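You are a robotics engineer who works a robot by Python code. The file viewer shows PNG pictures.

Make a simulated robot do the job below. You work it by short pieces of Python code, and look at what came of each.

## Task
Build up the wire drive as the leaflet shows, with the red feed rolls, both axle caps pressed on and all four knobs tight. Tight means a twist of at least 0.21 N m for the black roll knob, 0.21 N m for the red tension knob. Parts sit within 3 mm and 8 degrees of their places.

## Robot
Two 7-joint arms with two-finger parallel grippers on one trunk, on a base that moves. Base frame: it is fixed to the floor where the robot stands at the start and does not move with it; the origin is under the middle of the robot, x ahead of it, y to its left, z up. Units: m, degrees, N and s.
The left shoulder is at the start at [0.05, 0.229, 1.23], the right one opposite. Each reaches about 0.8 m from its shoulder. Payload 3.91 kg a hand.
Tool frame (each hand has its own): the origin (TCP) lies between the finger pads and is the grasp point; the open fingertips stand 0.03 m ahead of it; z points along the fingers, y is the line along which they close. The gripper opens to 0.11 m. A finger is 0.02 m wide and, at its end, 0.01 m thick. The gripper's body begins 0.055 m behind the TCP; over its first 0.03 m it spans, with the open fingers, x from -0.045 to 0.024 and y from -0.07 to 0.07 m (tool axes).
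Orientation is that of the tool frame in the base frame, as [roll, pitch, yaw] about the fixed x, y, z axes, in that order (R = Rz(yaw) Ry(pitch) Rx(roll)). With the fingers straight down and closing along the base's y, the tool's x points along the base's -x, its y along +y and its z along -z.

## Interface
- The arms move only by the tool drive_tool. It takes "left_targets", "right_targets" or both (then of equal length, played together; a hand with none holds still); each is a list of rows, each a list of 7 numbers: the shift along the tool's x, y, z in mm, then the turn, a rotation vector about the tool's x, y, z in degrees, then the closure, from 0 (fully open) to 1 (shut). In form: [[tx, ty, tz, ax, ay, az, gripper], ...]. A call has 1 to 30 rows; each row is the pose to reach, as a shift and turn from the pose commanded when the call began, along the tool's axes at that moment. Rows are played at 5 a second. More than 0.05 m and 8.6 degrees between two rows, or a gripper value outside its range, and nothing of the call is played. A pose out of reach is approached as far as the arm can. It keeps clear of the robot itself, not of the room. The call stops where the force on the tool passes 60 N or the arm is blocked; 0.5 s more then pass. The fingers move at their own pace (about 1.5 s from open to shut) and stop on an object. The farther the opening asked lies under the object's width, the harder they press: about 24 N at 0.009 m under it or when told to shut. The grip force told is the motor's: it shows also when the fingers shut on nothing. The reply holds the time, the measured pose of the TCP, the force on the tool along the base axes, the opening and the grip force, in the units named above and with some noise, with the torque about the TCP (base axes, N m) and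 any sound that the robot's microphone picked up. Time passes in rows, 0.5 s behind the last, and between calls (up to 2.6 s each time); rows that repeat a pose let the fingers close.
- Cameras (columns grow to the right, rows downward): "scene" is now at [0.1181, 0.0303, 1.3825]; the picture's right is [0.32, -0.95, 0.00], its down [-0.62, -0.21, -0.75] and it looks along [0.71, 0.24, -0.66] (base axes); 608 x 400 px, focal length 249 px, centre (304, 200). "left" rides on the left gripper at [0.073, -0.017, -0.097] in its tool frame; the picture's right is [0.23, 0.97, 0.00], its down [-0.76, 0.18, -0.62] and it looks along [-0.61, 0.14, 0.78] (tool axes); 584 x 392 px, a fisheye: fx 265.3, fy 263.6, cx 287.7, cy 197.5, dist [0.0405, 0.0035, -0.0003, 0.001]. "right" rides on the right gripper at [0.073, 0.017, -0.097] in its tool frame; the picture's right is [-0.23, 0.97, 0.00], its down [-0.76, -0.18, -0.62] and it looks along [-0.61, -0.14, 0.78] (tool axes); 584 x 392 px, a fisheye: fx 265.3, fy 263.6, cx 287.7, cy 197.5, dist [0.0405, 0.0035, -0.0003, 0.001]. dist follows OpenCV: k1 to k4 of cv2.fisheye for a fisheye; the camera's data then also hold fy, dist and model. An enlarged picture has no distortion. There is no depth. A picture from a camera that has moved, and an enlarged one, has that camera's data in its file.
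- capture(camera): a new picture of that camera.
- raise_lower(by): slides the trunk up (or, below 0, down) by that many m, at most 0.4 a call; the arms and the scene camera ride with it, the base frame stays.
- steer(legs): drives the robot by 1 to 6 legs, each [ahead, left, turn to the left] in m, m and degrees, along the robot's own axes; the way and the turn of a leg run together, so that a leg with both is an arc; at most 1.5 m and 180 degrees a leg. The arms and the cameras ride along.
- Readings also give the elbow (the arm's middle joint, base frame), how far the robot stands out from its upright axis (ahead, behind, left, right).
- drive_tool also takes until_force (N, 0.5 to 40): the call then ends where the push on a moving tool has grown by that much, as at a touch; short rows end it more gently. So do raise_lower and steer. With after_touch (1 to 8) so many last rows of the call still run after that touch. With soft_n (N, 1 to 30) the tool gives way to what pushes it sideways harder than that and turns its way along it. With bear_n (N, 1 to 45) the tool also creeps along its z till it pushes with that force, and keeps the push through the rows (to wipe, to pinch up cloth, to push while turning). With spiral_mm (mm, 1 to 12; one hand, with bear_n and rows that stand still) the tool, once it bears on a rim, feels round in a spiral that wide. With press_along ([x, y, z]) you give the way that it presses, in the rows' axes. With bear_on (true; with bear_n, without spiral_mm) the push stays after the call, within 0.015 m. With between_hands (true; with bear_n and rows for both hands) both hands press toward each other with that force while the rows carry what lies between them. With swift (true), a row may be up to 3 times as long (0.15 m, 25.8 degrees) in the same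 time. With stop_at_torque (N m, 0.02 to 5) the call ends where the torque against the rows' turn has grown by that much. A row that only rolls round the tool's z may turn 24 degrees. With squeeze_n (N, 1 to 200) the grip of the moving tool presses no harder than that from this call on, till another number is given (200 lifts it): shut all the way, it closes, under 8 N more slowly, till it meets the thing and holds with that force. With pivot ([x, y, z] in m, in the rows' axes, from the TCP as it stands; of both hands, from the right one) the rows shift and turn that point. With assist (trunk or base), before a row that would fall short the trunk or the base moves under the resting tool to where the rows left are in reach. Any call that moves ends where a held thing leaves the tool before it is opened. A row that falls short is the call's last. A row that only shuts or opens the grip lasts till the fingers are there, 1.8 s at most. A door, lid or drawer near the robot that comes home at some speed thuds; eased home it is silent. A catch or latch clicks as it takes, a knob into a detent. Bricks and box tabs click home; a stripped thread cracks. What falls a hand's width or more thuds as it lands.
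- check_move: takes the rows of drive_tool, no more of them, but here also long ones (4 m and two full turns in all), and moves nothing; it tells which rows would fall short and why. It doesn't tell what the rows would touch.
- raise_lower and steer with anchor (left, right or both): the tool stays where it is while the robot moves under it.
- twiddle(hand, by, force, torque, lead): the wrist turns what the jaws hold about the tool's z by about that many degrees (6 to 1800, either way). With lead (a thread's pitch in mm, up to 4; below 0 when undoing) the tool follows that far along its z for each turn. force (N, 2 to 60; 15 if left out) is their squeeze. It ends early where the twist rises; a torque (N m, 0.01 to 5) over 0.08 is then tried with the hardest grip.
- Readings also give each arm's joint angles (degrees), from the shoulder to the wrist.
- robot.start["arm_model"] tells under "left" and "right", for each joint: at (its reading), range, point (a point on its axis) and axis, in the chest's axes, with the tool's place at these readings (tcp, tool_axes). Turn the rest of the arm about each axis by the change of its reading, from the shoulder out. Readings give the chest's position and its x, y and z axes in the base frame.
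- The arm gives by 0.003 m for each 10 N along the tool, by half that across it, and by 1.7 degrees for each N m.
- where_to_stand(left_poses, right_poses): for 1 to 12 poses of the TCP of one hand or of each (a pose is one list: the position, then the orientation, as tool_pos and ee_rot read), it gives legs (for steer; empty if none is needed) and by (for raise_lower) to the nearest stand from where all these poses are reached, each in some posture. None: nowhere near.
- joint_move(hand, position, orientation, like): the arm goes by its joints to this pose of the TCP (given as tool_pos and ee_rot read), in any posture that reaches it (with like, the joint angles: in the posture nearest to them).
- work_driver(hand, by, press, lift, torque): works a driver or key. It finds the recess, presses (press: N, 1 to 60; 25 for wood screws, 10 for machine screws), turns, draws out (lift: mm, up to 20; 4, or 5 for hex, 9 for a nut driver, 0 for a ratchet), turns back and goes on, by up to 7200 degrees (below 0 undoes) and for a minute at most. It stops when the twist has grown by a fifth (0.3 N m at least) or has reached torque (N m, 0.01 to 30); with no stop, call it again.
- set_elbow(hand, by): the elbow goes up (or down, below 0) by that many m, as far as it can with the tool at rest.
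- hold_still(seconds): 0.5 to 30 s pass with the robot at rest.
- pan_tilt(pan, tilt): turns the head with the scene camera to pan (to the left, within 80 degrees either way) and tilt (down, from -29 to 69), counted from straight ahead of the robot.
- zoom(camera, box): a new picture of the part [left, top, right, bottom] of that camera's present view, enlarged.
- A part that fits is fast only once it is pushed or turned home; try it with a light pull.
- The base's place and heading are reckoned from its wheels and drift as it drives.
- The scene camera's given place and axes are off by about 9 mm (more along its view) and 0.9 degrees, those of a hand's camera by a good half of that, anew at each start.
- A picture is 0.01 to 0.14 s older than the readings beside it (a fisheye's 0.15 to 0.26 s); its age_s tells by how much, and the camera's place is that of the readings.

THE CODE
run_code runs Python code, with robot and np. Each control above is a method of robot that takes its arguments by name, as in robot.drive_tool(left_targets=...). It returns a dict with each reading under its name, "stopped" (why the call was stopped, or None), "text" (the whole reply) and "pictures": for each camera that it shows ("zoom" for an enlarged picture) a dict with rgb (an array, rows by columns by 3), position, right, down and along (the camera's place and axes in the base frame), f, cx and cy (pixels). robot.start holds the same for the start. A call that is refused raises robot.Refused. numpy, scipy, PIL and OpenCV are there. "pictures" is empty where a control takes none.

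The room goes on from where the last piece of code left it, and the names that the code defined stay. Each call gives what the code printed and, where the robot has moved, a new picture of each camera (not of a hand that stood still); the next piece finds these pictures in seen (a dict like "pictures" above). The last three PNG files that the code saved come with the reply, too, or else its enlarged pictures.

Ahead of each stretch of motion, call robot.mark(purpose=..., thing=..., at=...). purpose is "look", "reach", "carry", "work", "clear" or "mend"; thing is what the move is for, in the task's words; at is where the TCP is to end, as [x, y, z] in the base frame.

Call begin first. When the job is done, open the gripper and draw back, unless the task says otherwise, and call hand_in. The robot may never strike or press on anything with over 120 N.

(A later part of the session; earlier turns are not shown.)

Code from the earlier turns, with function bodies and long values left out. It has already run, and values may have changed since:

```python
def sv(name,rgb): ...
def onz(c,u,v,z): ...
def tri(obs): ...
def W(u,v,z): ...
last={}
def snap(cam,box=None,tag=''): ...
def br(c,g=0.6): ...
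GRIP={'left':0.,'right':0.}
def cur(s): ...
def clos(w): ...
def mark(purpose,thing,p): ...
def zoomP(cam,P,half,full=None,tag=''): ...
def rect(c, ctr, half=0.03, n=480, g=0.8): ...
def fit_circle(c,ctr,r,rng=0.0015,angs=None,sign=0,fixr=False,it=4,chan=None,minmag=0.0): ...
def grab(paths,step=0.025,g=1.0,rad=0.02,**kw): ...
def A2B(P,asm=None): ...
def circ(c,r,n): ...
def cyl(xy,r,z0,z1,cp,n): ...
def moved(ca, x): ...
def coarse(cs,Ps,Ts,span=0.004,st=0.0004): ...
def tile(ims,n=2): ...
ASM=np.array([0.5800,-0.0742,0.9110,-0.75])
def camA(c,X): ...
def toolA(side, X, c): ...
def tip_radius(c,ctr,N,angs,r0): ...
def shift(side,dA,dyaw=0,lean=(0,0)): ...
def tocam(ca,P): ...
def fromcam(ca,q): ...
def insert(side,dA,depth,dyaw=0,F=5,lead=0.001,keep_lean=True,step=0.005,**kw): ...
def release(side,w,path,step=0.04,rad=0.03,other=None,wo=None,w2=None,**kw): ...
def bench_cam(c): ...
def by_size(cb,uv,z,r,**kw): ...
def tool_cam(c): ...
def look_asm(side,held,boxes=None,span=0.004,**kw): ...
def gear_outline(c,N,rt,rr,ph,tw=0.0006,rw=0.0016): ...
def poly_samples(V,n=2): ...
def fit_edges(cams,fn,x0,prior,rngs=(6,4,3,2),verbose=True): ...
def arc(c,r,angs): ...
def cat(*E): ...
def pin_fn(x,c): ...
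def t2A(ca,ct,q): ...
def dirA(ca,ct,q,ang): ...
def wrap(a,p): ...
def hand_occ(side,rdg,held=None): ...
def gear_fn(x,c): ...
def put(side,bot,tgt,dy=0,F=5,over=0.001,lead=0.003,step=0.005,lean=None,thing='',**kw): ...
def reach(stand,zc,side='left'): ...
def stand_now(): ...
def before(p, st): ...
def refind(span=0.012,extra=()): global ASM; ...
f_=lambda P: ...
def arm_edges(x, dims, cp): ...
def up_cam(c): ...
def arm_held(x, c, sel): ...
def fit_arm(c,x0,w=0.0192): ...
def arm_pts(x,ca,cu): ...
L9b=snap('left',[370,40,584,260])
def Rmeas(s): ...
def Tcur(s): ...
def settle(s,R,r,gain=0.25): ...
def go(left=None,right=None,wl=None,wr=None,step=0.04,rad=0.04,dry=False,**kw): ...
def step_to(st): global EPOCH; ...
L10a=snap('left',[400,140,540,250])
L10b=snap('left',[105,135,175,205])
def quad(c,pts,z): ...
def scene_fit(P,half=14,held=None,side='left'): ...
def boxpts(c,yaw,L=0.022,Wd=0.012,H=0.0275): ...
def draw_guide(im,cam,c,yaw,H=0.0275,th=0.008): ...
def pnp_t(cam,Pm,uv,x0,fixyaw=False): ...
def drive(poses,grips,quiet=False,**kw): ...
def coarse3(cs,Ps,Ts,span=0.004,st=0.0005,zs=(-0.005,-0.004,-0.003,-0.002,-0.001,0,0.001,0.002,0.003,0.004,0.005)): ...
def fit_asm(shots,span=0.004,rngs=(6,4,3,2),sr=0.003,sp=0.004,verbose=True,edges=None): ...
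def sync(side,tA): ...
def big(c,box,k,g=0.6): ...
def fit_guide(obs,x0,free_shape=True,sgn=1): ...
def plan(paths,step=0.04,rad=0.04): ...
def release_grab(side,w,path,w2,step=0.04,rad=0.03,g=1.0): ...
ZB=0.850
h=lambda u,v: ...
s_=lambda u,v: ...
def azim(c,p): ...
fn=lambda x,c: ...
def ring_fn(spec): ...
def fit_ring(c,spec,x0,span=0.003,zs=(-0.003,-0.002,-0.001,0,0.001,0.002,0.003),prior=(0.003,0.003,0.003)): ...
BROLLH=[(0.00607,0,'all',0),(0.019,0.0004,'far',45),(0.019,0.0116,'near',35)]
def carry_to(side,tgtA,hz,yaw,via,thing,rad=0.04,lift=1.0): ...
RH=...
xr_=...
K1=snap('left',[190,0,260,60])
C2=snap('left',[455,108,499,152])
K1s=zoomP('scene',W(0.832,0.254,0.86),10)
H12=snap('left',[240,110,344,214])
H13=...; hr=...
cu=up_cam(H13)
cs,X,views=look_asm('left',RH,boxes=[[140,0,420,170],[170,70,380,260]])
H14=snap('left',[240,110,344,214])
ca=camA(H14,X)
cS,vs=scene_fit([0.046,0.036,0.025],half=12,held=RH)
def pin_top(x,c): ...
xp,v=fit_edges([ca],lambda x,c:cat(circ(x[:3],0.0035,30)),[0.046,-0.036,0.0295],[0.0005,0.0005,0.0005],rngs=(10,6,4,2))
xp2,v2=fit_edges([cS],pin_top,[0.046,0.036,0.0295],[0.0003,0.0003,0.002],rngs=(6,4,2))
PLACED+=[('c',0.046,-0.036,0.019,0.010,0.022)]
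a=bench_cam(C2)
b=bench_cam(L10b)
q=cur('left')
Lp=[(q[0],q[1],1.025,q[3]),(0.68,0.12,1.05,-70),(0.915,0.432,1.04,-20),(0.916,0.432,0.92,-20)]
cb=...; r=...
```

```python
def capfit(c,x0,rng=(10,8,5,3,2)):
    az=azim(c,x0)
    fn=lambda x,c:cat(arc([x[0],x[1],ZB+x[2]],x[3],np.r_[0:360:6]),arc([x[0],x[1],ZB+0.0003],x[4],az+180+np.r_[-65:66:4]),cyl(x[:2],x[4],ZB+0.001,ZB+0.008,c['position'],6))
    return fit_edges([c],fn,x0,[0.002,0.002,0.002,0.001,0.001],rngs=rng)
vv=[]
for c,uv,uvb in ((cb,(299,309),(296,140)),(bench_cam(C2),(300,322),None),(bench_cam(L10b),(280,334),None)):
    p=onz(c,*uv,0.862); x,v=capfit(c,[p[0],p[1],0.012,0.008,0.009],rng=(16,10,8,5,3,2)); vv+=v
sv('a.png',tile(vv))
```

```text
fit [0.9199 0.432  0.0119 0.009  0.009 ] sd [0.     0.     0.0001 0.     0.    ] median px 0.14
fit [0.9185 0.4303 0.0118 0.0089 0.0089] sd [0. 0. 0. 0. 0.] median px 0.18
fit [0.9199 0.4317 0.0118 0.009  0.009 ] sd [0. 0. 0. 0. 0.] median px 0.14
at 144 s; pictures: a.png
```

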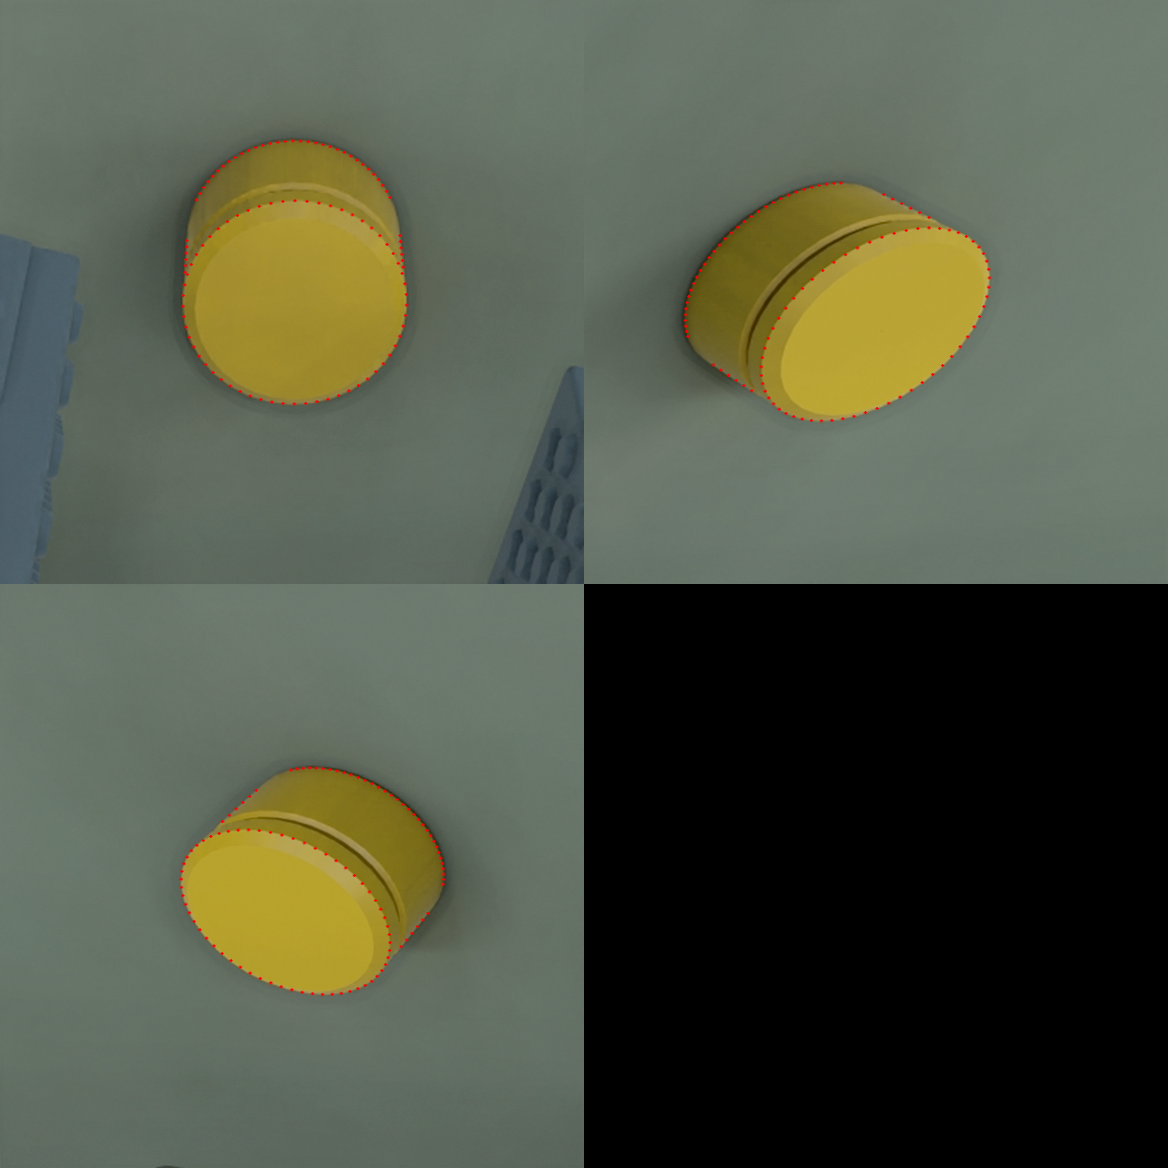

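```python
CAP=[(0.009,0.001,'all',0),(0.009,0.0125,'near',55)]
CAPH=[(0.009,0.001,'far',55),(0.009,0.001,'near',55),(0.008,0,'near',55),(0.009,0.0125,'near',50)]
Lp=[(0.9199,0.432,ZB+0.0338,-20)]
mark("reach","first axle cap",Lp[-1]); r=grab({'left':Lp})
H12=snap('left',[257,130,327,200]); hr,v=fit_ring(up_cam(H12),CAPH,[0,0,-0.021]); sv('b.png',v)
if 0.014<r['left_grip_width']<0.019:
    r=carry_to('left',(0.0463,-0.036-hr[0]),0.030+0.005+0.0128-hr[2],-90+ASM[3],[(0.66,0.12,1.05,-75)],'first axle cap',rad=0.04,lift=1.03)
    CH=(0.009,-0.034,-0.020)
    cs,X,views=look_asm('left',CH,boxes=[[140,0,420,170],[170,70,380,260]]); H13=snap('left',[257,115,327,195]); hr,v=fit_ring(up_cam(H13),CAPH,hr)
    print('cap top',t2A(camA(H13,X),up_cam(H13),hr)); sv('a.png',tile(views+[v]))
```

```text
t 146.2 stopped None base [0.14, 0.2404, -24.5] chest 1.1803
  left [  0.9199   0.4323   0.8834 -19.9751  -0.0214   0.0876] F [0.1208 0.0735 0.3   ] T [0.02, -0.03, 0.0] w 0.017 24.1 q [65, 72, -76, 55, 89, -78, 1] elb [0.64 0.52 1.14]
  >> left joints allow a turn about the tool's z of: [170.0, -170.0]
fit [-0.      0.0002 -0.0202] sd [0.0001 0.     0.0001] median px 0.3
t 151.4 stopped None base [0.1399, 0.2404, -24.5] chest 1.1846
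  left [  0.6254  -0.1102   0.9807 -90.815   -0.0509  -0.0744] F [0.3151 0.0261 0.5   ] T [0.0, 0.0, 0.01] w 0.017 23.8 q [83, 10, -80, 70, 80, -95, 6] elb [0.64 0.19 1.15]
  >> left joints allow a turn about the tool's z of: [170.0, -170.0]
plate fit left [-0.16  0.04  2.31] [0.23 0.03 0.09] sd [0.19 0.17 0.16] good 219 of 279
fit [-0.0003  0.0002 -0.0206] sd [0.0001 0.     0.0001] median px 0.26
cap top [ 0.0458 -0.0357  0.0501]
at 151 s; pictures: scene, left, b.png, a.png
```

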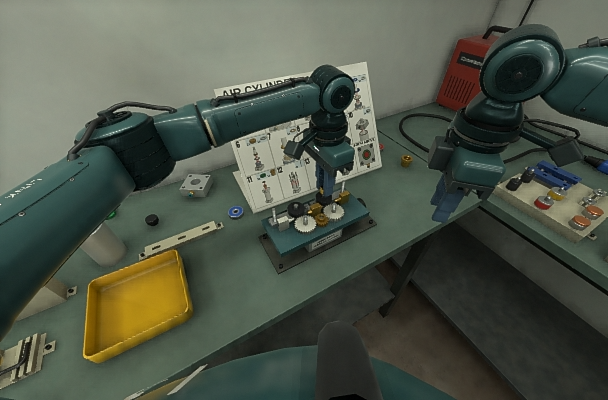

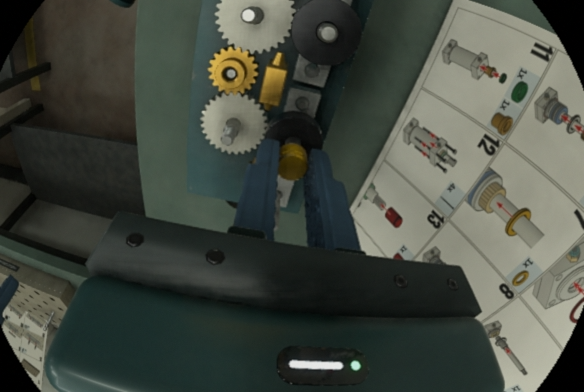

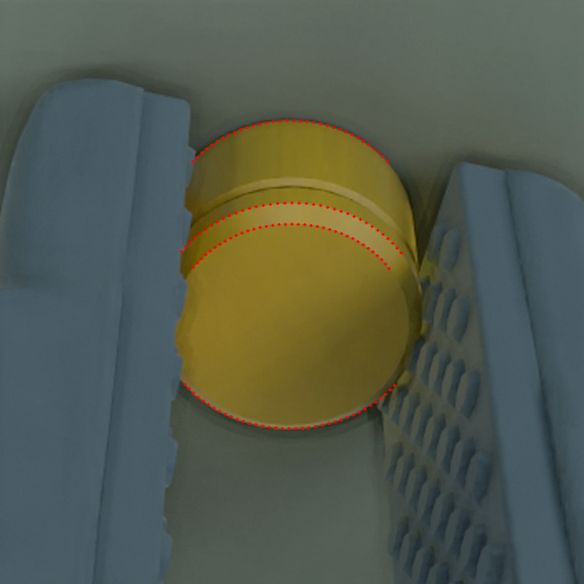

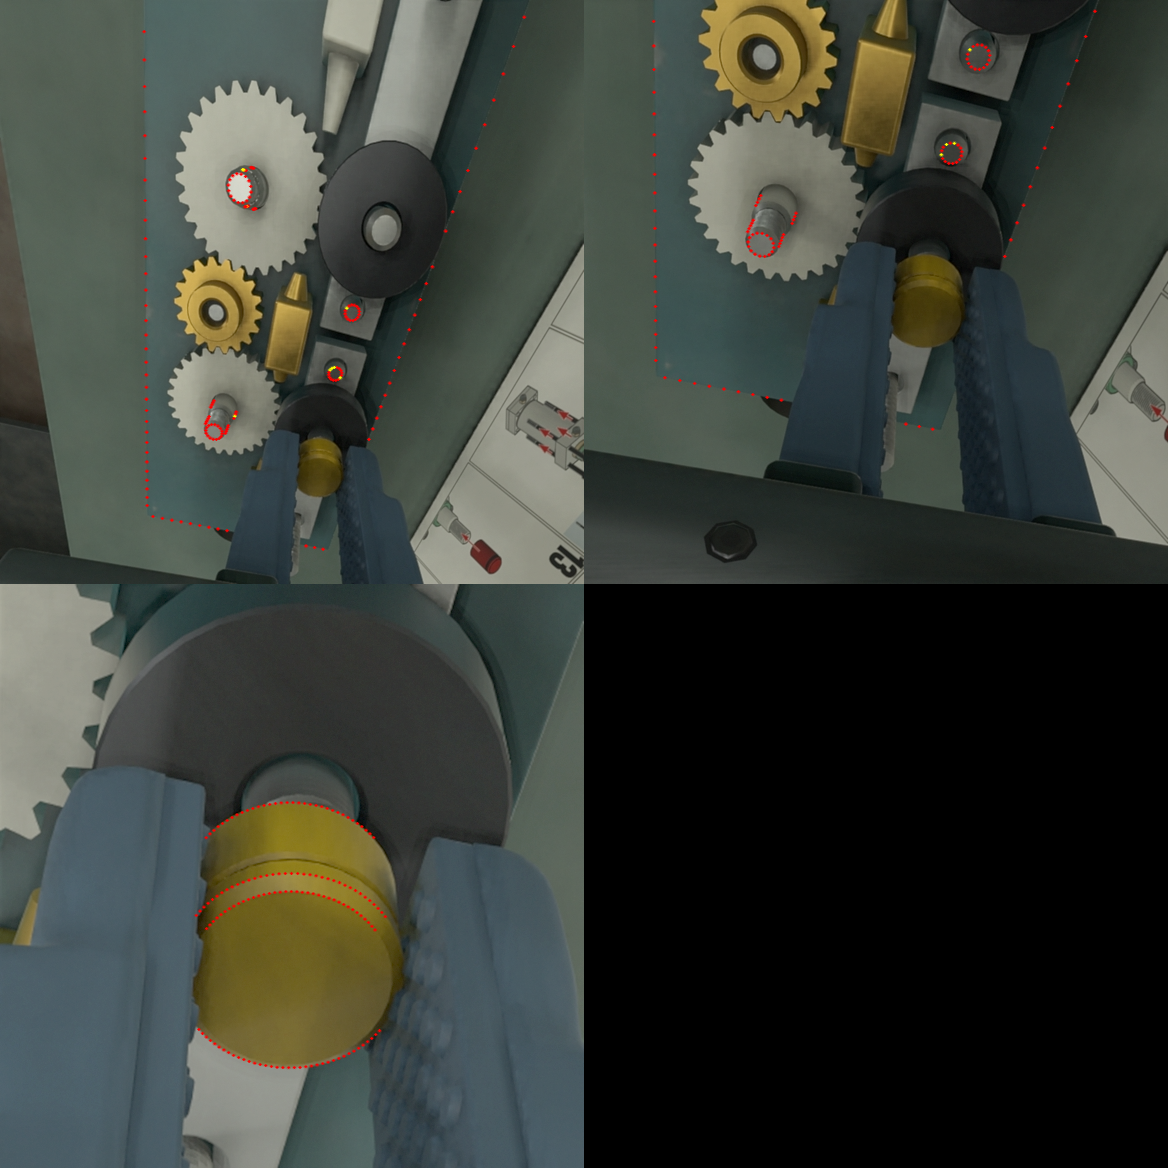

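```python
ca=camA(H13,X); cu=up_cam(H13); sync('left',t2A(ca,cu,[0,0,0]))
az=azim(ca,[0.046,-0.036])
print(fit_circle(ca,[0.046,-0.036,0.022],0.00607,rng=0.0008,angs=az+180+np.arange(-70,71,4),fixr=True))
print(fit_circle(ca,[0.046,-0.036,0.022],0.0185,rng=0.0005,angs=az+180+np.arange(-60,61,4),fixr=True))
bot=t2A(ca,cu,hr-[0,0,0.0128]); print(bot)
r=put('left',bot,(0.0464,-0.0357,0.022),0,thing='first axle cap',step=0.003,F=5)
cs,X,views=look_asm('left',CH,boxes=[[140,0,420,170],[170,70,380,260]]); H14=snap('left',[257,115,327,195]); ca=camA(H14,X); hr,v=fit_ring(up_cam(H14),CAPH,hr); print('cap rim',t2A(ca,up_cam(H14),hr-[0,0,0.0128])); 
S8=zoomP('scene',W(*A2B([0.046,-0.036,0.028])),12); sv('a.png',tile([br(H14,0.6),br(S8,0.7)]))
```

```text
(array([ 0.0467, -0.037 ,  0.022 ]), 0.00607, 0.14007492910101965)
(array([ 0.0466, -0.0351,  0.022 ]), 0.0185, 0.04392614808331613)
[ 0.0458 -0.0357  0.0373]
t 153.7 stopped stopped in row 7 (left hand): the force on the tool changed by as much as was asked; the commanded pose now lies on the row's line, as far along as the tool got base [0.14, 0.2403, -24.5] chest 1.1845
  left [  0.6254  -0.1102   0.9669 -90.7613  -0.0888  -0.1052] F [ 0.9218 -0.0188  0.    ] T [0.09, -0.03, 0.0] w 0.017 23.8 q [81, 10, -81, 69, 79, -94, 6] elb [0.64 0.19 1.15]
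  >> left joints allow a turn about the tool's z of: [170.0, -170.0]
  >> heard: snap
  >> stopped in row 7 (left hand): the force on the tool changed by as much as was asked; the commanded pose now lies on the row's line, as far along as the tool got
  down 15.8 mm; the seat is at 15.3
plate fit left [ 0.6  -0.15  1.51] [ 0.21 -0.03  0.12] sd [0.16 0.14 0.11] good 221 of 272
fit [-0.0002  0.0002 -0.0205] sd [0.0001 0.     0.0001] median px 0.27
cap rim [ 0.0467 -0.0357  0.0229]
at 154 s; pictures: scene, left, a.png
```

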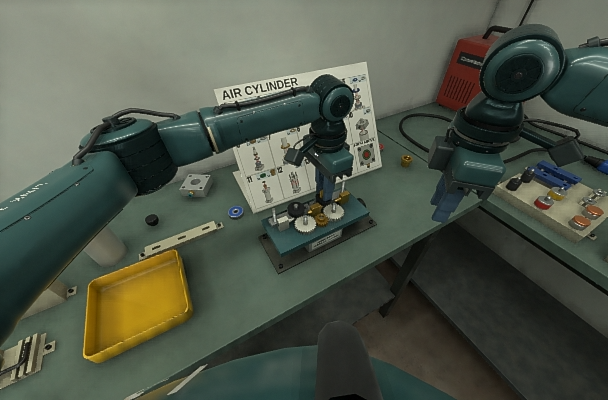

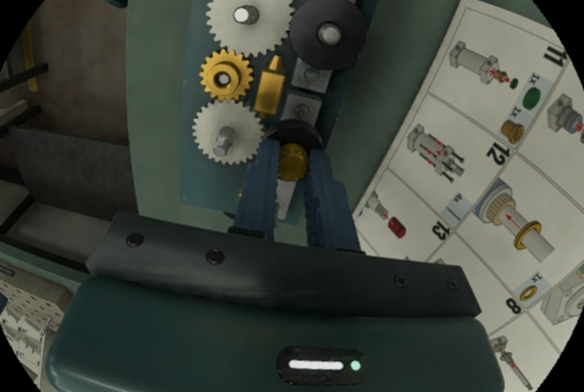

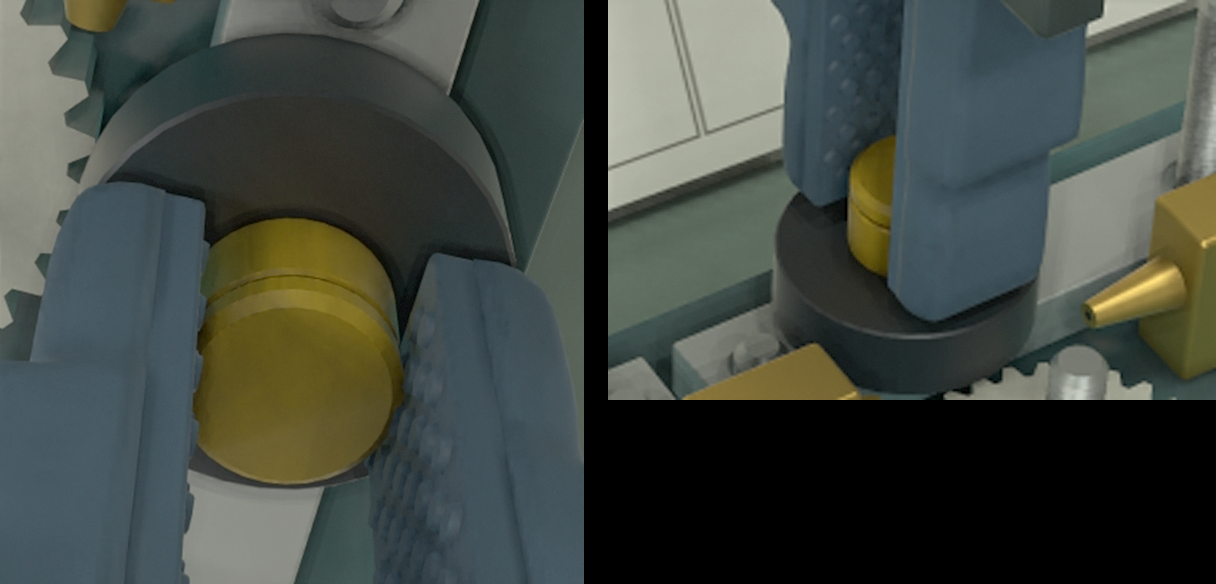

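```python
def press(side,depth,F,step=0.0015):
    c0=cur(side); n=int(np.ceil(depth/step)); P=[c0-np.array([0,0,depth*(k+1)/n,0,0,0]) for k in range(n)]
    return drive({side:np.array(P)},{side:GRIP[side]},until_force=F)
mark("work","first axle cap",cur('left')); r=press('left',0.006,15)
cs,X,views=look_asm('left',CH,boxes=[[140,0,420,170],[170,70,380,260]]); H14=snap('left',[257,115,327,195]); ca=camA(H14,X); hr,v=fit_ring(up_cam(H14),CAPH,hr); print('cap rim',t2A(ca,up_cam(H14),hr-[0,0,0.0128])); 
S8=zoomP('scene',W(*A2B([0.046,-0.036,0.028])),12); sv('a.png',tile([br(H14,0.6),br(S8,0.7)]))
```

```text
t 154.8 stopped None base [0.14, 0.2404, -24.5] chest 1.1846
  left [  0.6253  -0.1101   0.9627 -90.7613  -0.0888  -0.1052] F [ 1.2558  0.929  11.3   ] T [0.09, -0.02, -0.04] w 0.017 24.1 q [81, 10, -81, 69, 79, -93, 5] elb [0.64 0.19 1.14]
  >> left joints allow a turn about the tool's z of: [170.0, -170.0]
plate fit left [ 0.76 -1.7   6.27] [0.88 0.12 0.08] sd [0.17 0.3  0.13] good 212 of 249
fit [-0.0002  0.0002 -0.0205] sd [0.0001 0.     0.0001] median px 0.25
cap rim [ 0.0466 -0.0358  0.0225]
at 155 s; pictures: scene, a.png
```

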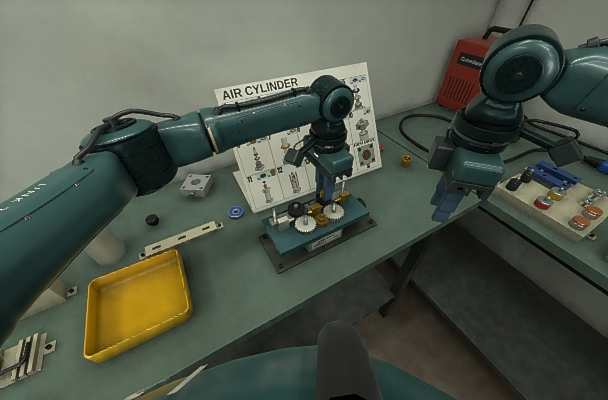

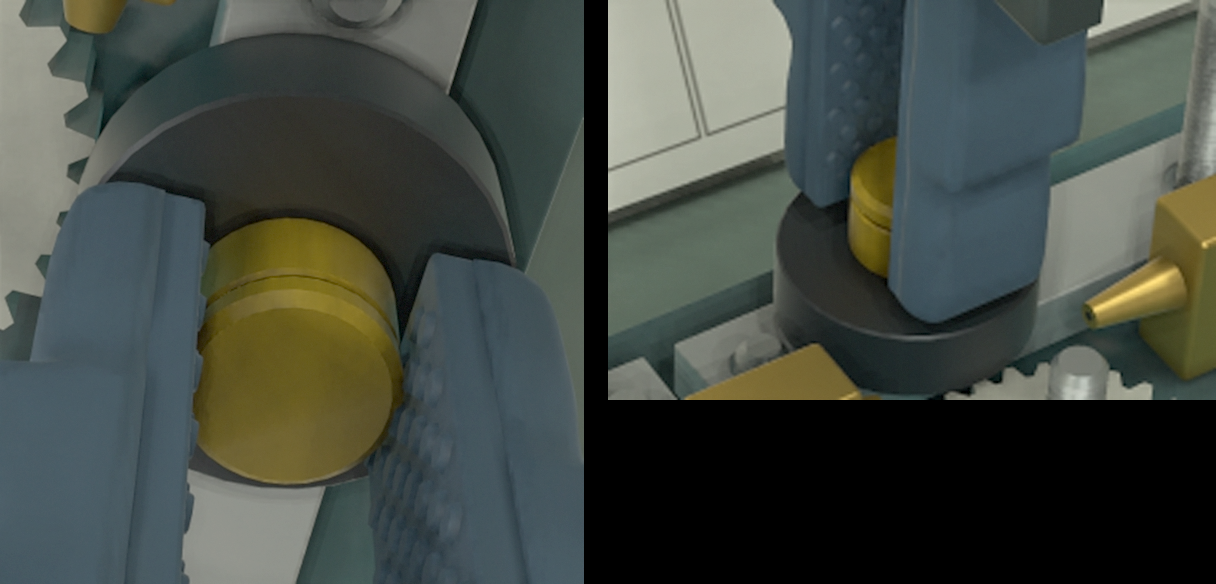

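```python
PLACED+=[('c',0.046,-0.036,0.009,0.022,0.0353)]
def release(side,w,path,step=0.04,rad=0.03,w2=None,unload=0,**kw):
    c0=cur(side); P=[c0]; G=[clos(w)]
    if unload: c1=c0+[0,0,unload,0,0,0]; P=[c1,c1]; G=[GRIP[side],clos(w)]
    keep=last[side+'_tool_pos'].copy(); last[side+'_tool_pos']=W(*P[-1][:3]); PP=plan({side:path},step,rad)[side]; last[side+'_tool_pos']=keep
    Gp=[clos(w)]*len(PP)
    if w2 is not None:
        k=next((i for i,p in enumerate(PP) if p[2]>c0[2]+0.045),len(PP)-1)+1; Gp[k:]=[clos(w2)]*(len(PP)-k)
    return drive({side:np.vstack(P+[PP])},{side:G+Gp},**kw)
q=cur('left'); Lp=[(q[0],q[1],1.025,q[3]),(0.60,0.25,1.04,-60),(0.556,0.668,1.0,-10),(0.556,0.669,0.92,-10)]
if go(left=Lp[:-1]+[(0.555,0.67,0.882,-10)],dry=True):
    mark("reach","second axle cap",Lp[-1]); r=release('left',0.025,Lp,w2=0.032,rad=0.035,unload=0.0055)
    L16=snap('left'); L16a=zoomP('left',W(0.555,0.67,0.86),28,L16); cb=bench_cam(L16a)
    xc,v=fit_ring(cb,CAP,[0.555,0.67,0.8628],span=0.005,zs=(0,),prior=(0.003,0.003,0.0003)); sv('a.png',v)
```

```text
27 rows: left hand would fall short: row 14, 15, 16, 17, 18, 19, 20, 21, 22, 23, 24, 25, 26, 27 (row 14: joint 4 at its end (1 is at the shoulder); short by 0.041 m and 5.0 degrees; another posture of the arm reaches the last pose; with assist the robot looks for a place from which the rows are in reach)
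at 155 s; pictures: scene
```

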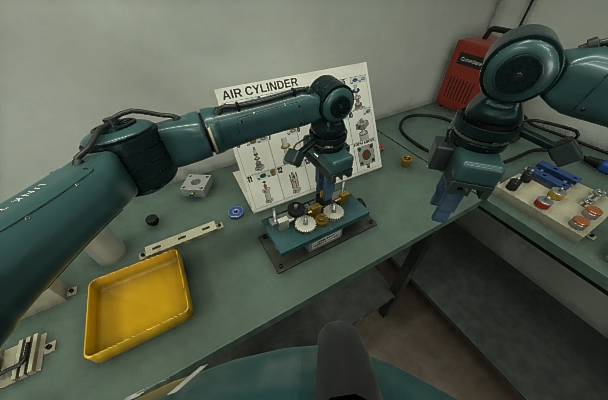

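```python
for via in ([(0.67,0.20,1.05,-65),(0.66,0.52,1.05,-25),(0.556,0.668,1.0,-10)],[(0.67,0.20,1.05,-65),(0.66,0.55,1.05,-25),(0.58,0.668,0.98,-10)]):
    Lp=[(q[0],q[1],1.025,q[3])]+via+[(0.556,0.669,0.92,-10)]
    print(go(left=Lp[:-1]+[(0.555,0.67,0.882,-10)],dry=True,rad=0.05))
```

```text
28 rows: left hand would fall short: row 22, 23, 24, 25, 26, 27, 28 (row 22: joint 2, 6 at its end (1 is at the shoulder); short by 0.006 m and 0.0 degrees; another posture of the arm reaches the last pose; with assist the robot looks for a place from which the rows are in reach)
False
28 rows: every row is in reach
True
at 155 s; pictures: scene
```

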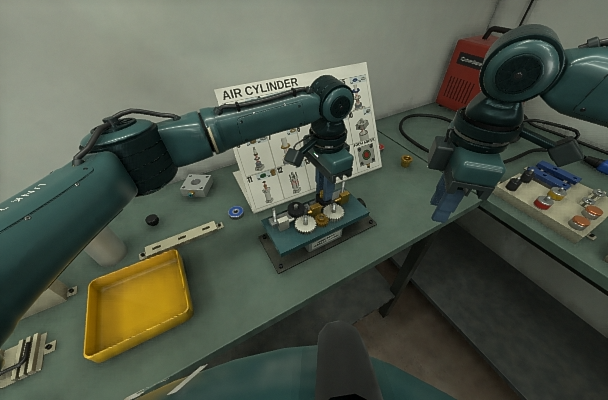

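```python
Lp=[(q[0],q[1],1.025,q[3])]+via+[(0.560,0.669,0.92,-10)]
print(len(plan({'left':Lp},0.04,0.05)['left']))
mark("reach","second axle cap",Lp[-1]); r=release('left',0.025,Lp,w2=0.032,rad=0.05,unload=0.0055)
L16=snap('left'); L16a=zoomP('left',W(0.555,0.67,0.86),28,L16); cb=bench_cam(L16a)
xc,v=fit_ring(cb,CAP,[0.555,0.67,0.8628],span=0.005,zs=(0,),prior=(0.003,0.003,0.0003)); sv('a.png',v)
```

```text
27
t 161.7 stopped None base [0.14, 0.2404, -24.5] chest 1.1848
  left [  0.5609   0.6691   0.9193 -10.025   -0.       0.    ] F [-0.5544 -0.5853 -0.6   ] T [0.02, 0.0, 0.02] w 0.032 0.0 q [59, 144, -108, 112, 104, -48, -13] elb [0.34 0.64 1.3 ]
  >> left joints allow a turn about the tool's z of: [160.0, -220.0]
fit [0.5552 0.6736 0.8637] sd [0.     0.     0.0001] median px 0.14
at 162 s; pictures: scene, left, a.png
```

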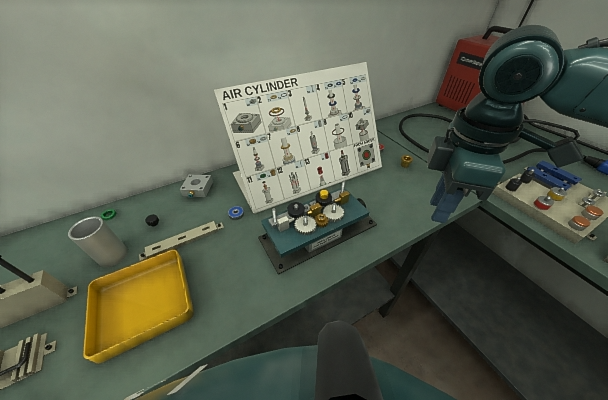

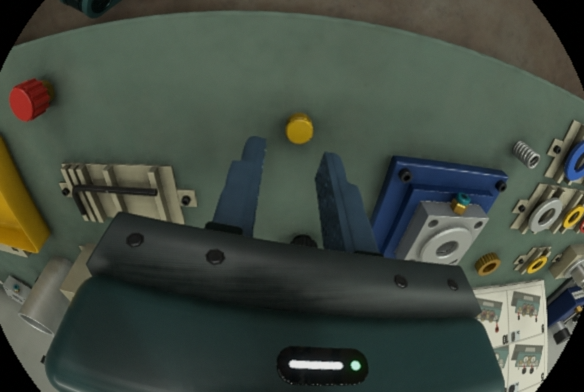

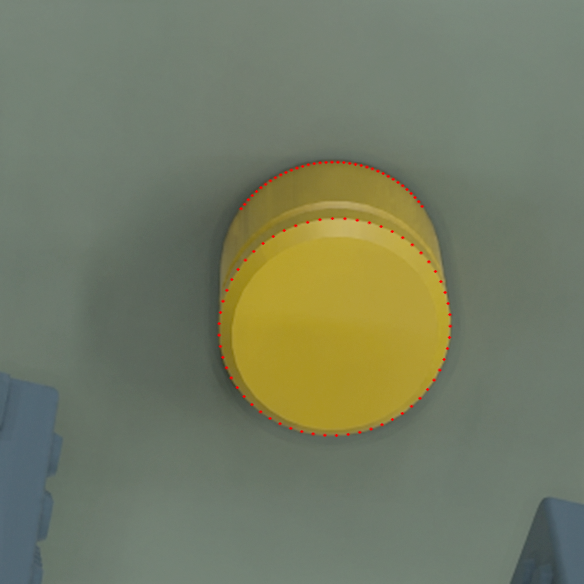

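```python
RK1=snap('left',[0,65,70,135]); SP1=snap('left',[505,133,547,175])
Lp=[(xc[0],xc[1],xc[2]+0.0208,-10)]
mark("reach","second axle cap",Lp[-1]); r=grab({'left':Lp})
H12=snap('left',[257,130,327,200]); hr,v=fit_ring(up_cam(H12),CAPH,[0,0,-0.021]); sv('b.png',tile([v,br(RK1,0.8),br(SP1,0.8)]))
q=cur('left'); T=A2B([0.046,0.0363-hr[0],0.030+0.005+0.0128-hr[2]]); yw=-90+ASM[3]
Lp=[(q[0]+0.01,q[1],0.95,q[3]),(0.655,0.55,1.05,-25),(0.67,0.22,1.05,-65),(T[0],T[1],1.035,yw),(*T,yw)]
go(left=Lp,dry=True,rad=0.05)
```

```text
t 163.7 stopped None base [0.14, 0.2404, -24.5] chest 1.1848
  left [  0.5556   0.6738   0.8838 -10.025    0.0246  -0.0044] F [-0.1919 -0.3649  0.6   ] T [-0.01, 0.03, 0.0] w 0.0173 23.9 q [58, 139, -114, 109, 104, -41, -14] elb [0.36 0.64 1.29]
  >> left joints allow a turn about the tool's z of: [160.0, -230.0]
fit [-0.0004  0.0002 -0.0199] sd [0.     0.     0.0001] median px 0.2
25 rows: every row is in reach
at 164 s; pictures: scene, left, b.png
```

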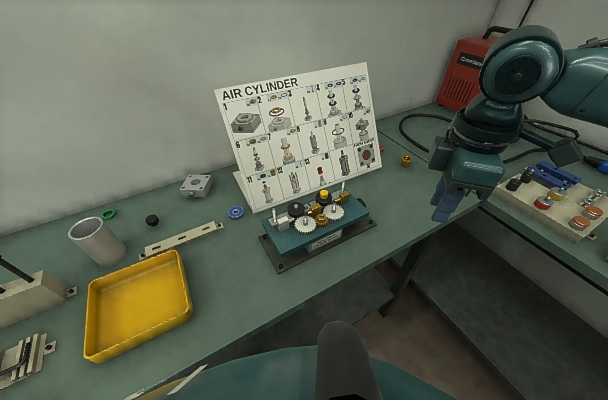

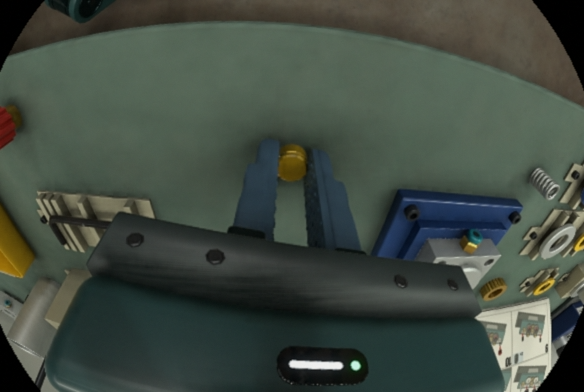

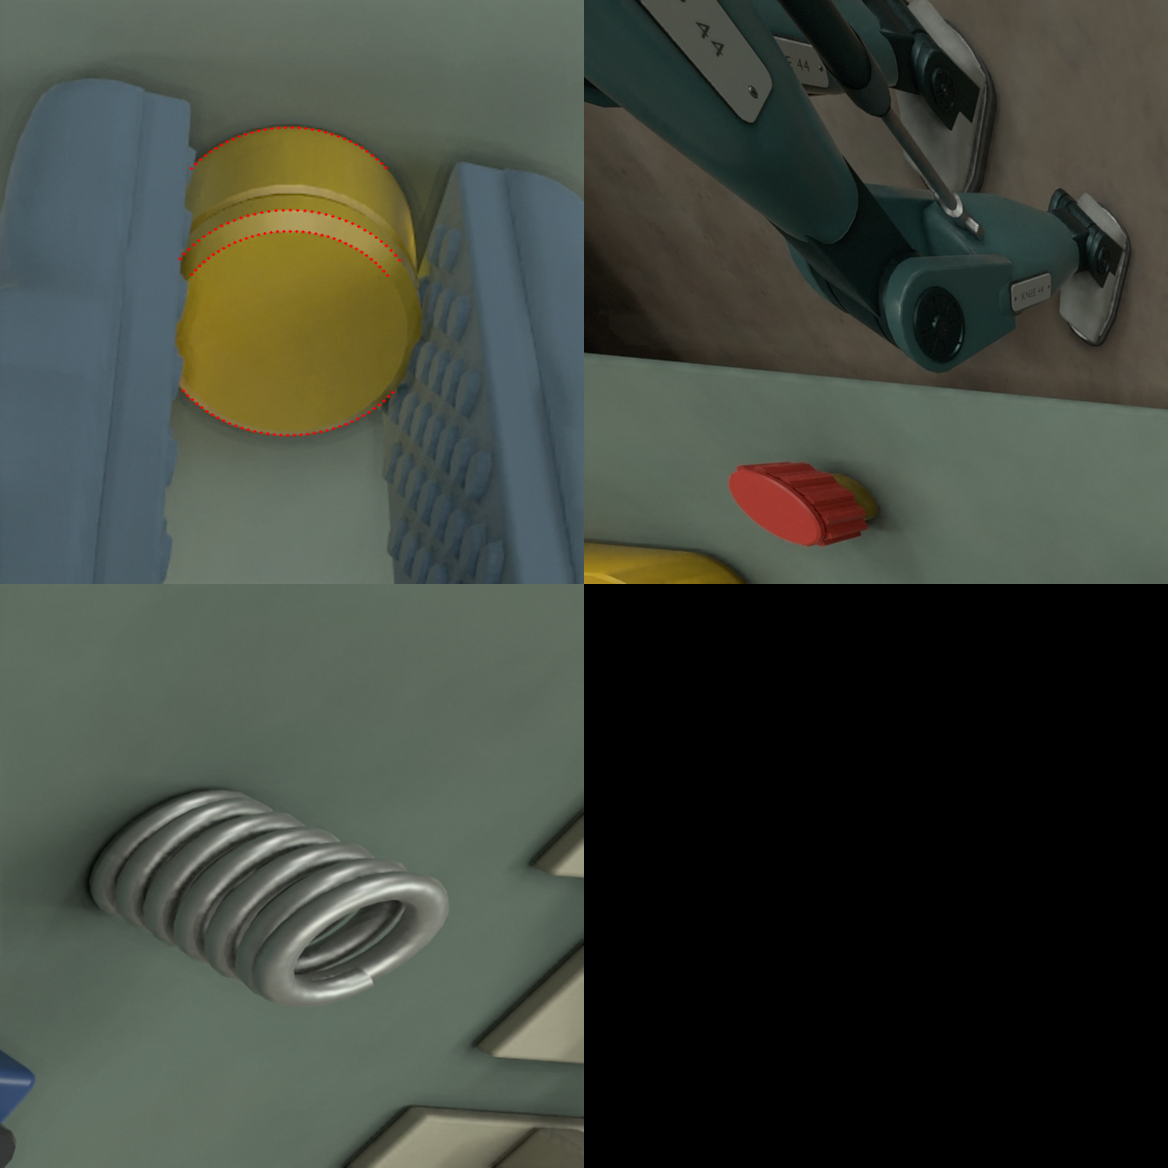

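```python
mark("carry","second axle cap",Lp[-1]); r=go(left=Lp,rad=0.05)
cs,X,views=look_asm('left',CH,boxes=[[150,0,420,170],[170,70,380,260]]); H13=snap('left',[257,115,327,195]); hr,v=fit_ring(up_cam(H13),CAPH,hr)
ca=camA(H13,X); cu=up_cam(H13); bot=t2A(ca,cu,hr-[0,0,0.0128]); print('rim',bot); az=azim(ca,[0.046,0.036])
print(fit_circle(ca,[0.046,0.036,0.022],0.0185,rng=0.0006,angs=az+180+np.arange(-60,61,4),fixr=True))
sv('a.png',tile(views+[v]))
```

```text
t 169.6 stopped None base [0.1399, 0.2403, -24.5] chest 1.1846
  left [  0.6263  -0.0376   0.9798 -90.8649  -0.0257  -0.0496] F [ 0.1967 -0.4597  0.8   ] T [0.02, -0.01, 0.04] w 0.0173 23.8 q [78, 24, -76, 89, 79, -98, 11] elb [0.67 0.26 1.13]
  >> left joints allow a turn about the tool's z of: [180.0, -160.0]
plate fit left [ 0.13 -0.2   3.07] [ 0.46 -0.22  0.13] sd [0.17 0.18 0.12] good 220 of 270
fit [-0.0006  0.0002 -0.0201] sd [0.0001 0.     0.0001] median px 0.21
rim [0.0465 0.0371 0.0374]
(array([0.047, 0.037, 0.022]), 0.0185, 0.09634304987112972)
at 170 s; pictures: scene, left, a.png
```

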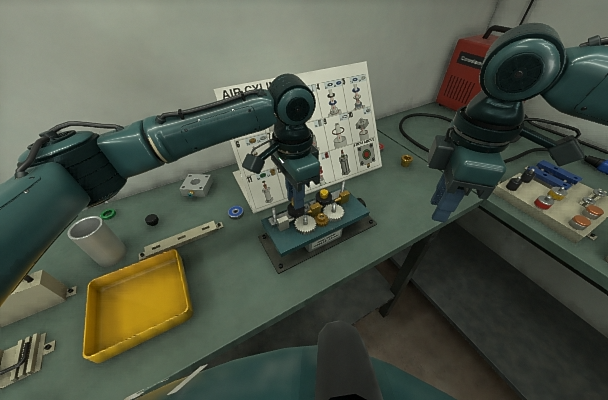

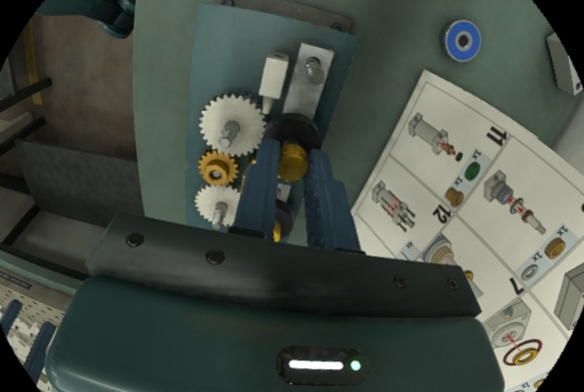

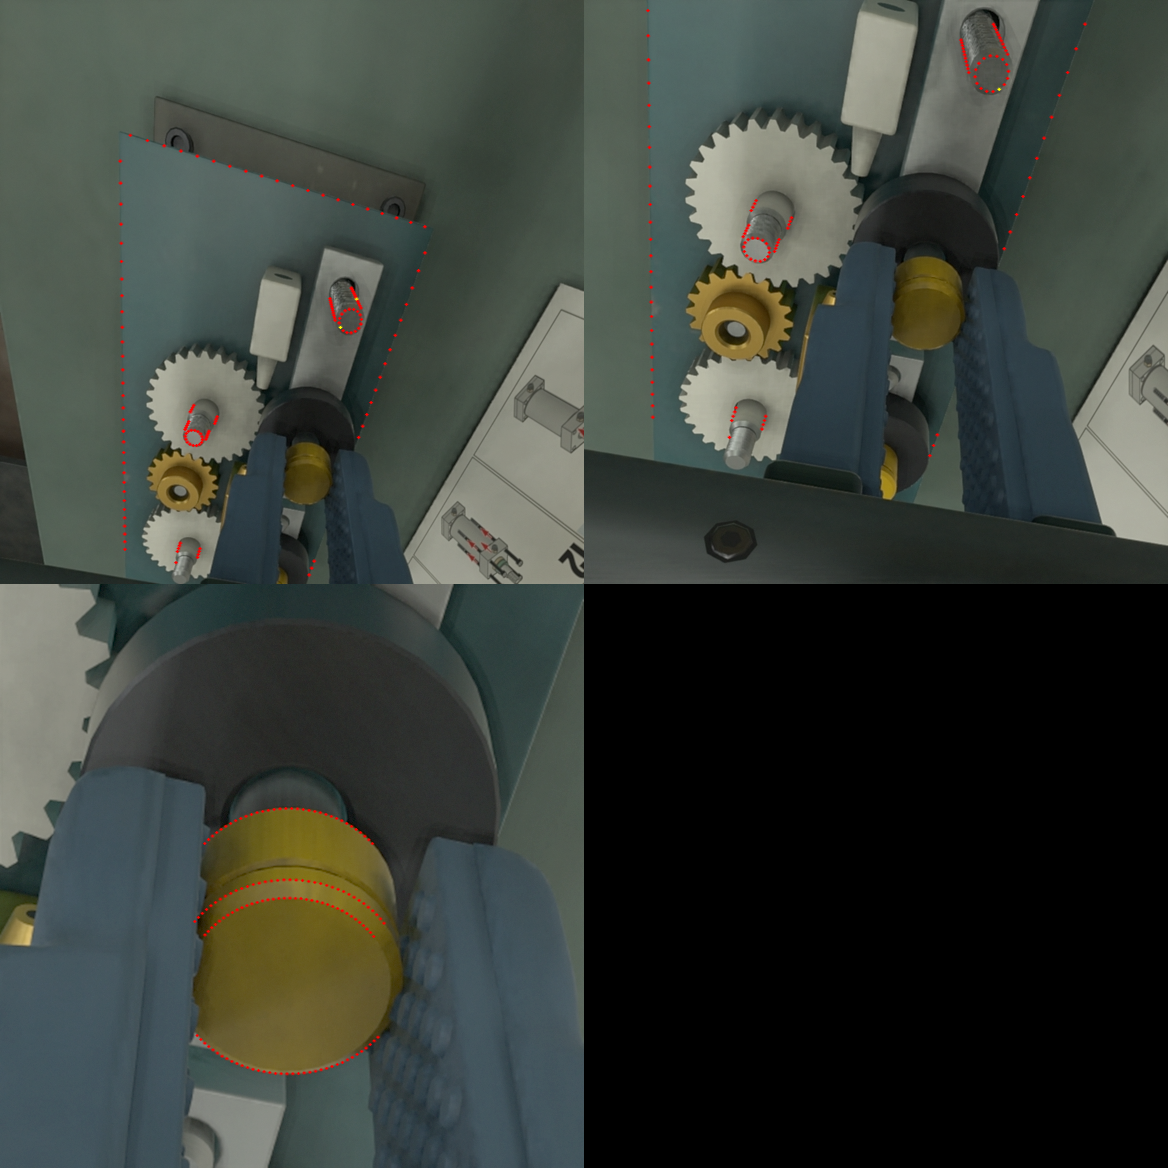

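```python
sync('left',t2A(ca,cu,[0,0,0]))
c0=cur('left'); p=shift('left',[0.0466-bot[0],0.0365-bot[1],-0.003],0,c0[4:]); depth=bot[2]-0.0225+0.0055
zs=np.r_[0.003,0.006,0.009,np.arange(0.011,depth+0.0005,0.0018)]
P=[(c0+p)/2]+[np.r_[p[:2],c0[2]-z,p[3:]] for z in zs]
mark("work","second axle cap",P[-1]); r=drive({'left':np.array(P)},{'left':1.0},until_force=16)
cs,X,views=look_asm('left',CH,boxes=[[150,0,420,170],[170,70,380,260]]); H14=snap('left',[257,115,327,195]); ca=camA(H14,X); hr,v=fit_ring(up_cam(H14),CAPH,hr); print('cap rim',t2A(ca,up_cam(H14),hr-[0,0,0.0128]),'commanded z',P[-1][2])
S8=zoomP('scene',W(*A2B([0.046,0,0.028])),20); sv('a.png',tile([br(H14,0.6),br(S8,0.7)]))
```

```text
t 172.6 stopped stopped in row 10 (left hand): the force on the tool changed by as much as was asked; the commanded pose now lies on the row's line, as far along as the tool got base [0.14, 0.2403, -24.5] chest 1.1844
  left [  0.6271  -0.0378   0.9666 -90.8649  -0.0257  -0.0496] F [0.4785 1.1185 2.4   ] T [0.04, 0.02, 0.01] w 0.0173 24.0 q [77, 23, -77, 89, 77, -98, 11] elb [0.66 0.26 1.12]
  >> left joints allow a turn about the tool's z of: [180.0, -170.0]
  >> heard: snap
  >> stopped in row 10 (left hand): the force on the tool changed by as much as was asked; the commanded pose now lies on the row's line, as far along as the tool got
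plate fit left [-1.03 -0.83  2.26] [ 0.27 -0.31  0.12] sd [0.15 0.15 0.11] good 201 of 247
fit [-0.0006  0.0002 -0.0202] sd [0.0001 0.     0.0001] median px 0.22
cap rim [0.0465 0.0358 0.0236] commanded z 0.9623682910233171
at 173 s; pictures: scene, left, a.png
```

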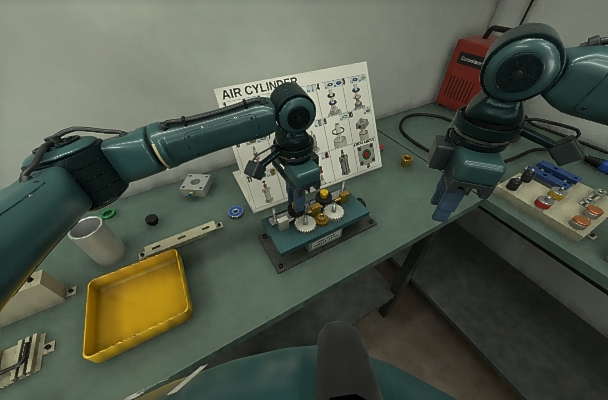

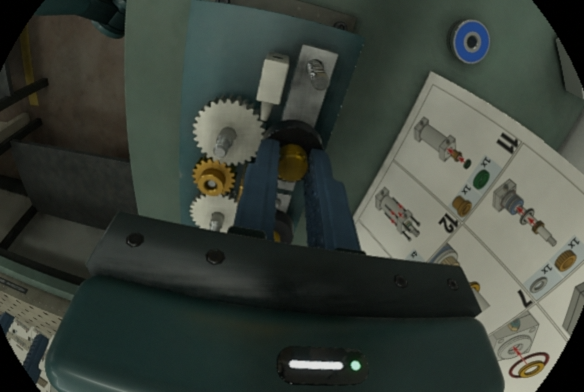

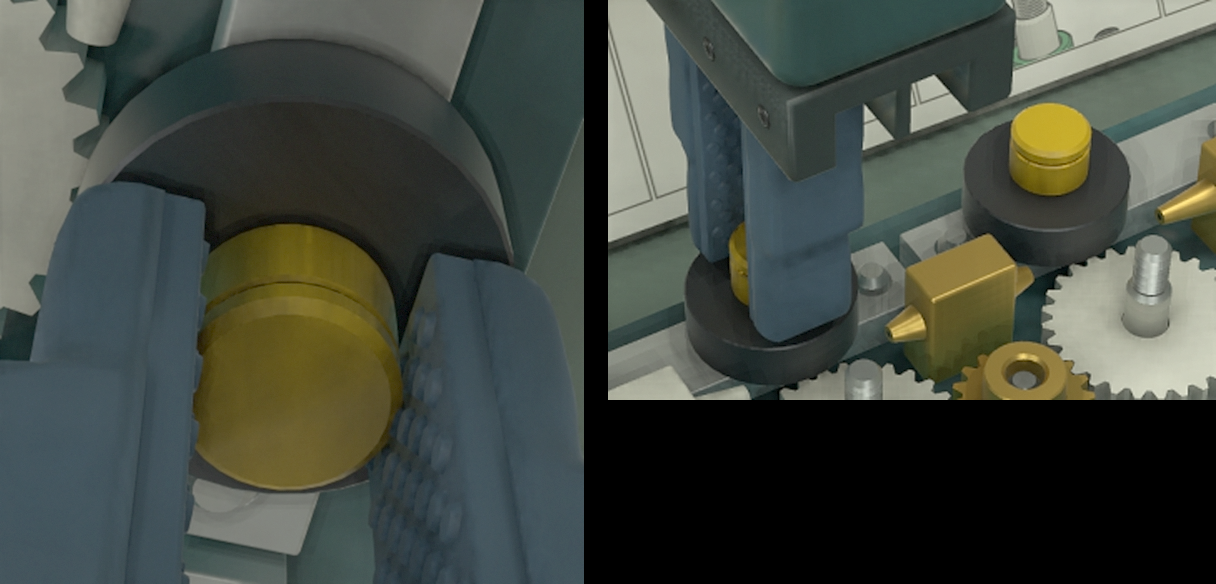

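```python
sync('left',t2A(ca,up_cam(H14),[0,0,0])-[0,0,0.0015])
PLACED+=[('c',0.046,0.036,0.009,0.022,0.0353)]
def clearance(ctr,rad,phi,sh,opn,ztip,occ,th=0.0102):
    e=np.array([np.cos(np.radians(phi)),np.sin(np.radians(phi))]); t=np.array([-e[1],e[0]])
    a,b=np.meshgrid(np.linspace(rad,rad+opn+th,8),np.linspace(-0.01,0.01,21)); best=(1,None)
    Q=np.vstack([np.array(ctr)+sg*a.ravel()[:,None]*e+(b.ravel()[:,None]+sh)*t for sg in (-1,1)])
    for o in occ:
        if o[-1]<ztip-0.0005: continue
        d=Q-np.array(o[1:3])
        dist=(np.linalg.norm(d,axis=1)-o[3]).min() if o[0]=='c' else np.linalg.norm(np.maximum(np.abs(d)-np.array(o[4:6]),0),axis=1).min()
        if dist<best[0]: best=(dist,o)
    return best
for sh in (0,0.003,0.005):
    print(sh,[(phi,round(clearance((0.006,0.036),0.019,phi,sh,0.0015,0.013,PLACED)[0]*1000,1)) for phi in range(30,100,5)])
cb=bench_cam(L9b); print('leaflet corner',onz(cb,1049-584,172,ZB),'base back corner',onz(cb,856-584,473,ZB),'roll',onz(cb,869-584,245,0.862))
cb=bench_cam(L10a); print('spring foot',onz(cb,325,305,ZB+0.002),'leaflet base corner',onz(cb,372,379,ZB+0.002),onz(cb,584,155,ZB+0.002))
```

```text
0 [(30, np.float64(-8.3)), (35, np.float64(-5.9)), (40, np.float64(-3.3)), (45, np.float64(-0.7)), (50, np.float64(-0.4)), (55, np.float64(-2.8)), (60, np.float64(-4.5)), (65, np.float64(-4.5)), (70, np.float64(-3.8)), (75, np.float64(-3.4)), (80, np.float64(-3.2)), (85, np.float64(-3.3)), (90, np.float64(-3.7)), (95, np.float64(-4.4))]
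0.003 [(30, np.float64(-5.4)), (35, np.float64(-2.9)), (40, np.float64(-0.3)), (45, np.float64(0.0)), (50, np.float64(0.0)), (55, np.float64(0.0)), (60, np.float64(-2.2)), (65, np.float64(-3.7)), (70, np.float64(-3.8)), (75, np.float64(-3.4)), (80, np.float64(-3.2)), (85, np.float64(-3.3)), (90, np.float64(-3.7)), (95, np.float64(-4.4))]
0.005 [(30, np.float64(-3.5)), (35, np.float64(-0.9)), (40, np.float64(0.0)), (45, np.float64(0.0)), (50, np.float64(0.0)), (55, np.float64(0.0)), (60, np.float64(-0.5)), (65, np.float64(-2.5)), (70, np.float64(-3.6)), (75, np.float64(-3.4)), (80, np.float64(-3.2)), (85, np.float64(-3.3)), (90, np.float64(-3.7)), (95, np.float64(-4.4))]
leaflet corner [0.7727 0.7187 0.85  ] base back corner [0.9666 0.7164 0.85  ] roll [0.8043 0.6301 0.862 ]
spring foot [0.9398 0.6814 0.852 ] leaflet base corner [0.9653 0.71   0.852 ] [0.8978 0.7109 0.852 ]
at 173 s; pictures: none, as the robot has not moved
```

```python
q=cur('left'); Lp=[(q[0],q[1],1.025,q[3]),(0.67,0.20,1.06,-60),(0.801,0.628,1.06,-8),(0.802,0.628,0.93,-8)]
if go(left=Lp[:-1]+[(0.804,0.63,0.885,-8)],dry=True,rad=0.03):
    mark("reach","first red feed roll",Lp[-1]); r=release('left',0.025,Lp,w2=0.052,rad=0.03)
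    L17=snap('left'); L17a=zoomP('left',W(0.803,0.63,0.862),42,L17); cb=bench_cam(L17a)
    sv('a.png',tile([br(L17a,0.8),rect(cb,[0.803,0.630,0.862],0.026,584)]))
```

```text
26 rows: every row is in reach
t 178.1 stopped None base [0.1399, 0.2404, -24.5] chest 1.1848
  left [ 0.8021  0.6275  0.9299 -7.975   0.0035  0.0248] F [-0.2228  0.7748 -0.3   ] T [0.03, 0.0, 0.0] w 0.0517 0.1 q [76, 106, -94, 74, 99, -74, -3] elb [0.51 0.63 1.2 ]
  >> left joints allow a turn about the tool's z of: [170.0, -170.0]
at 178 s; pictures: scene, left, a.png
```

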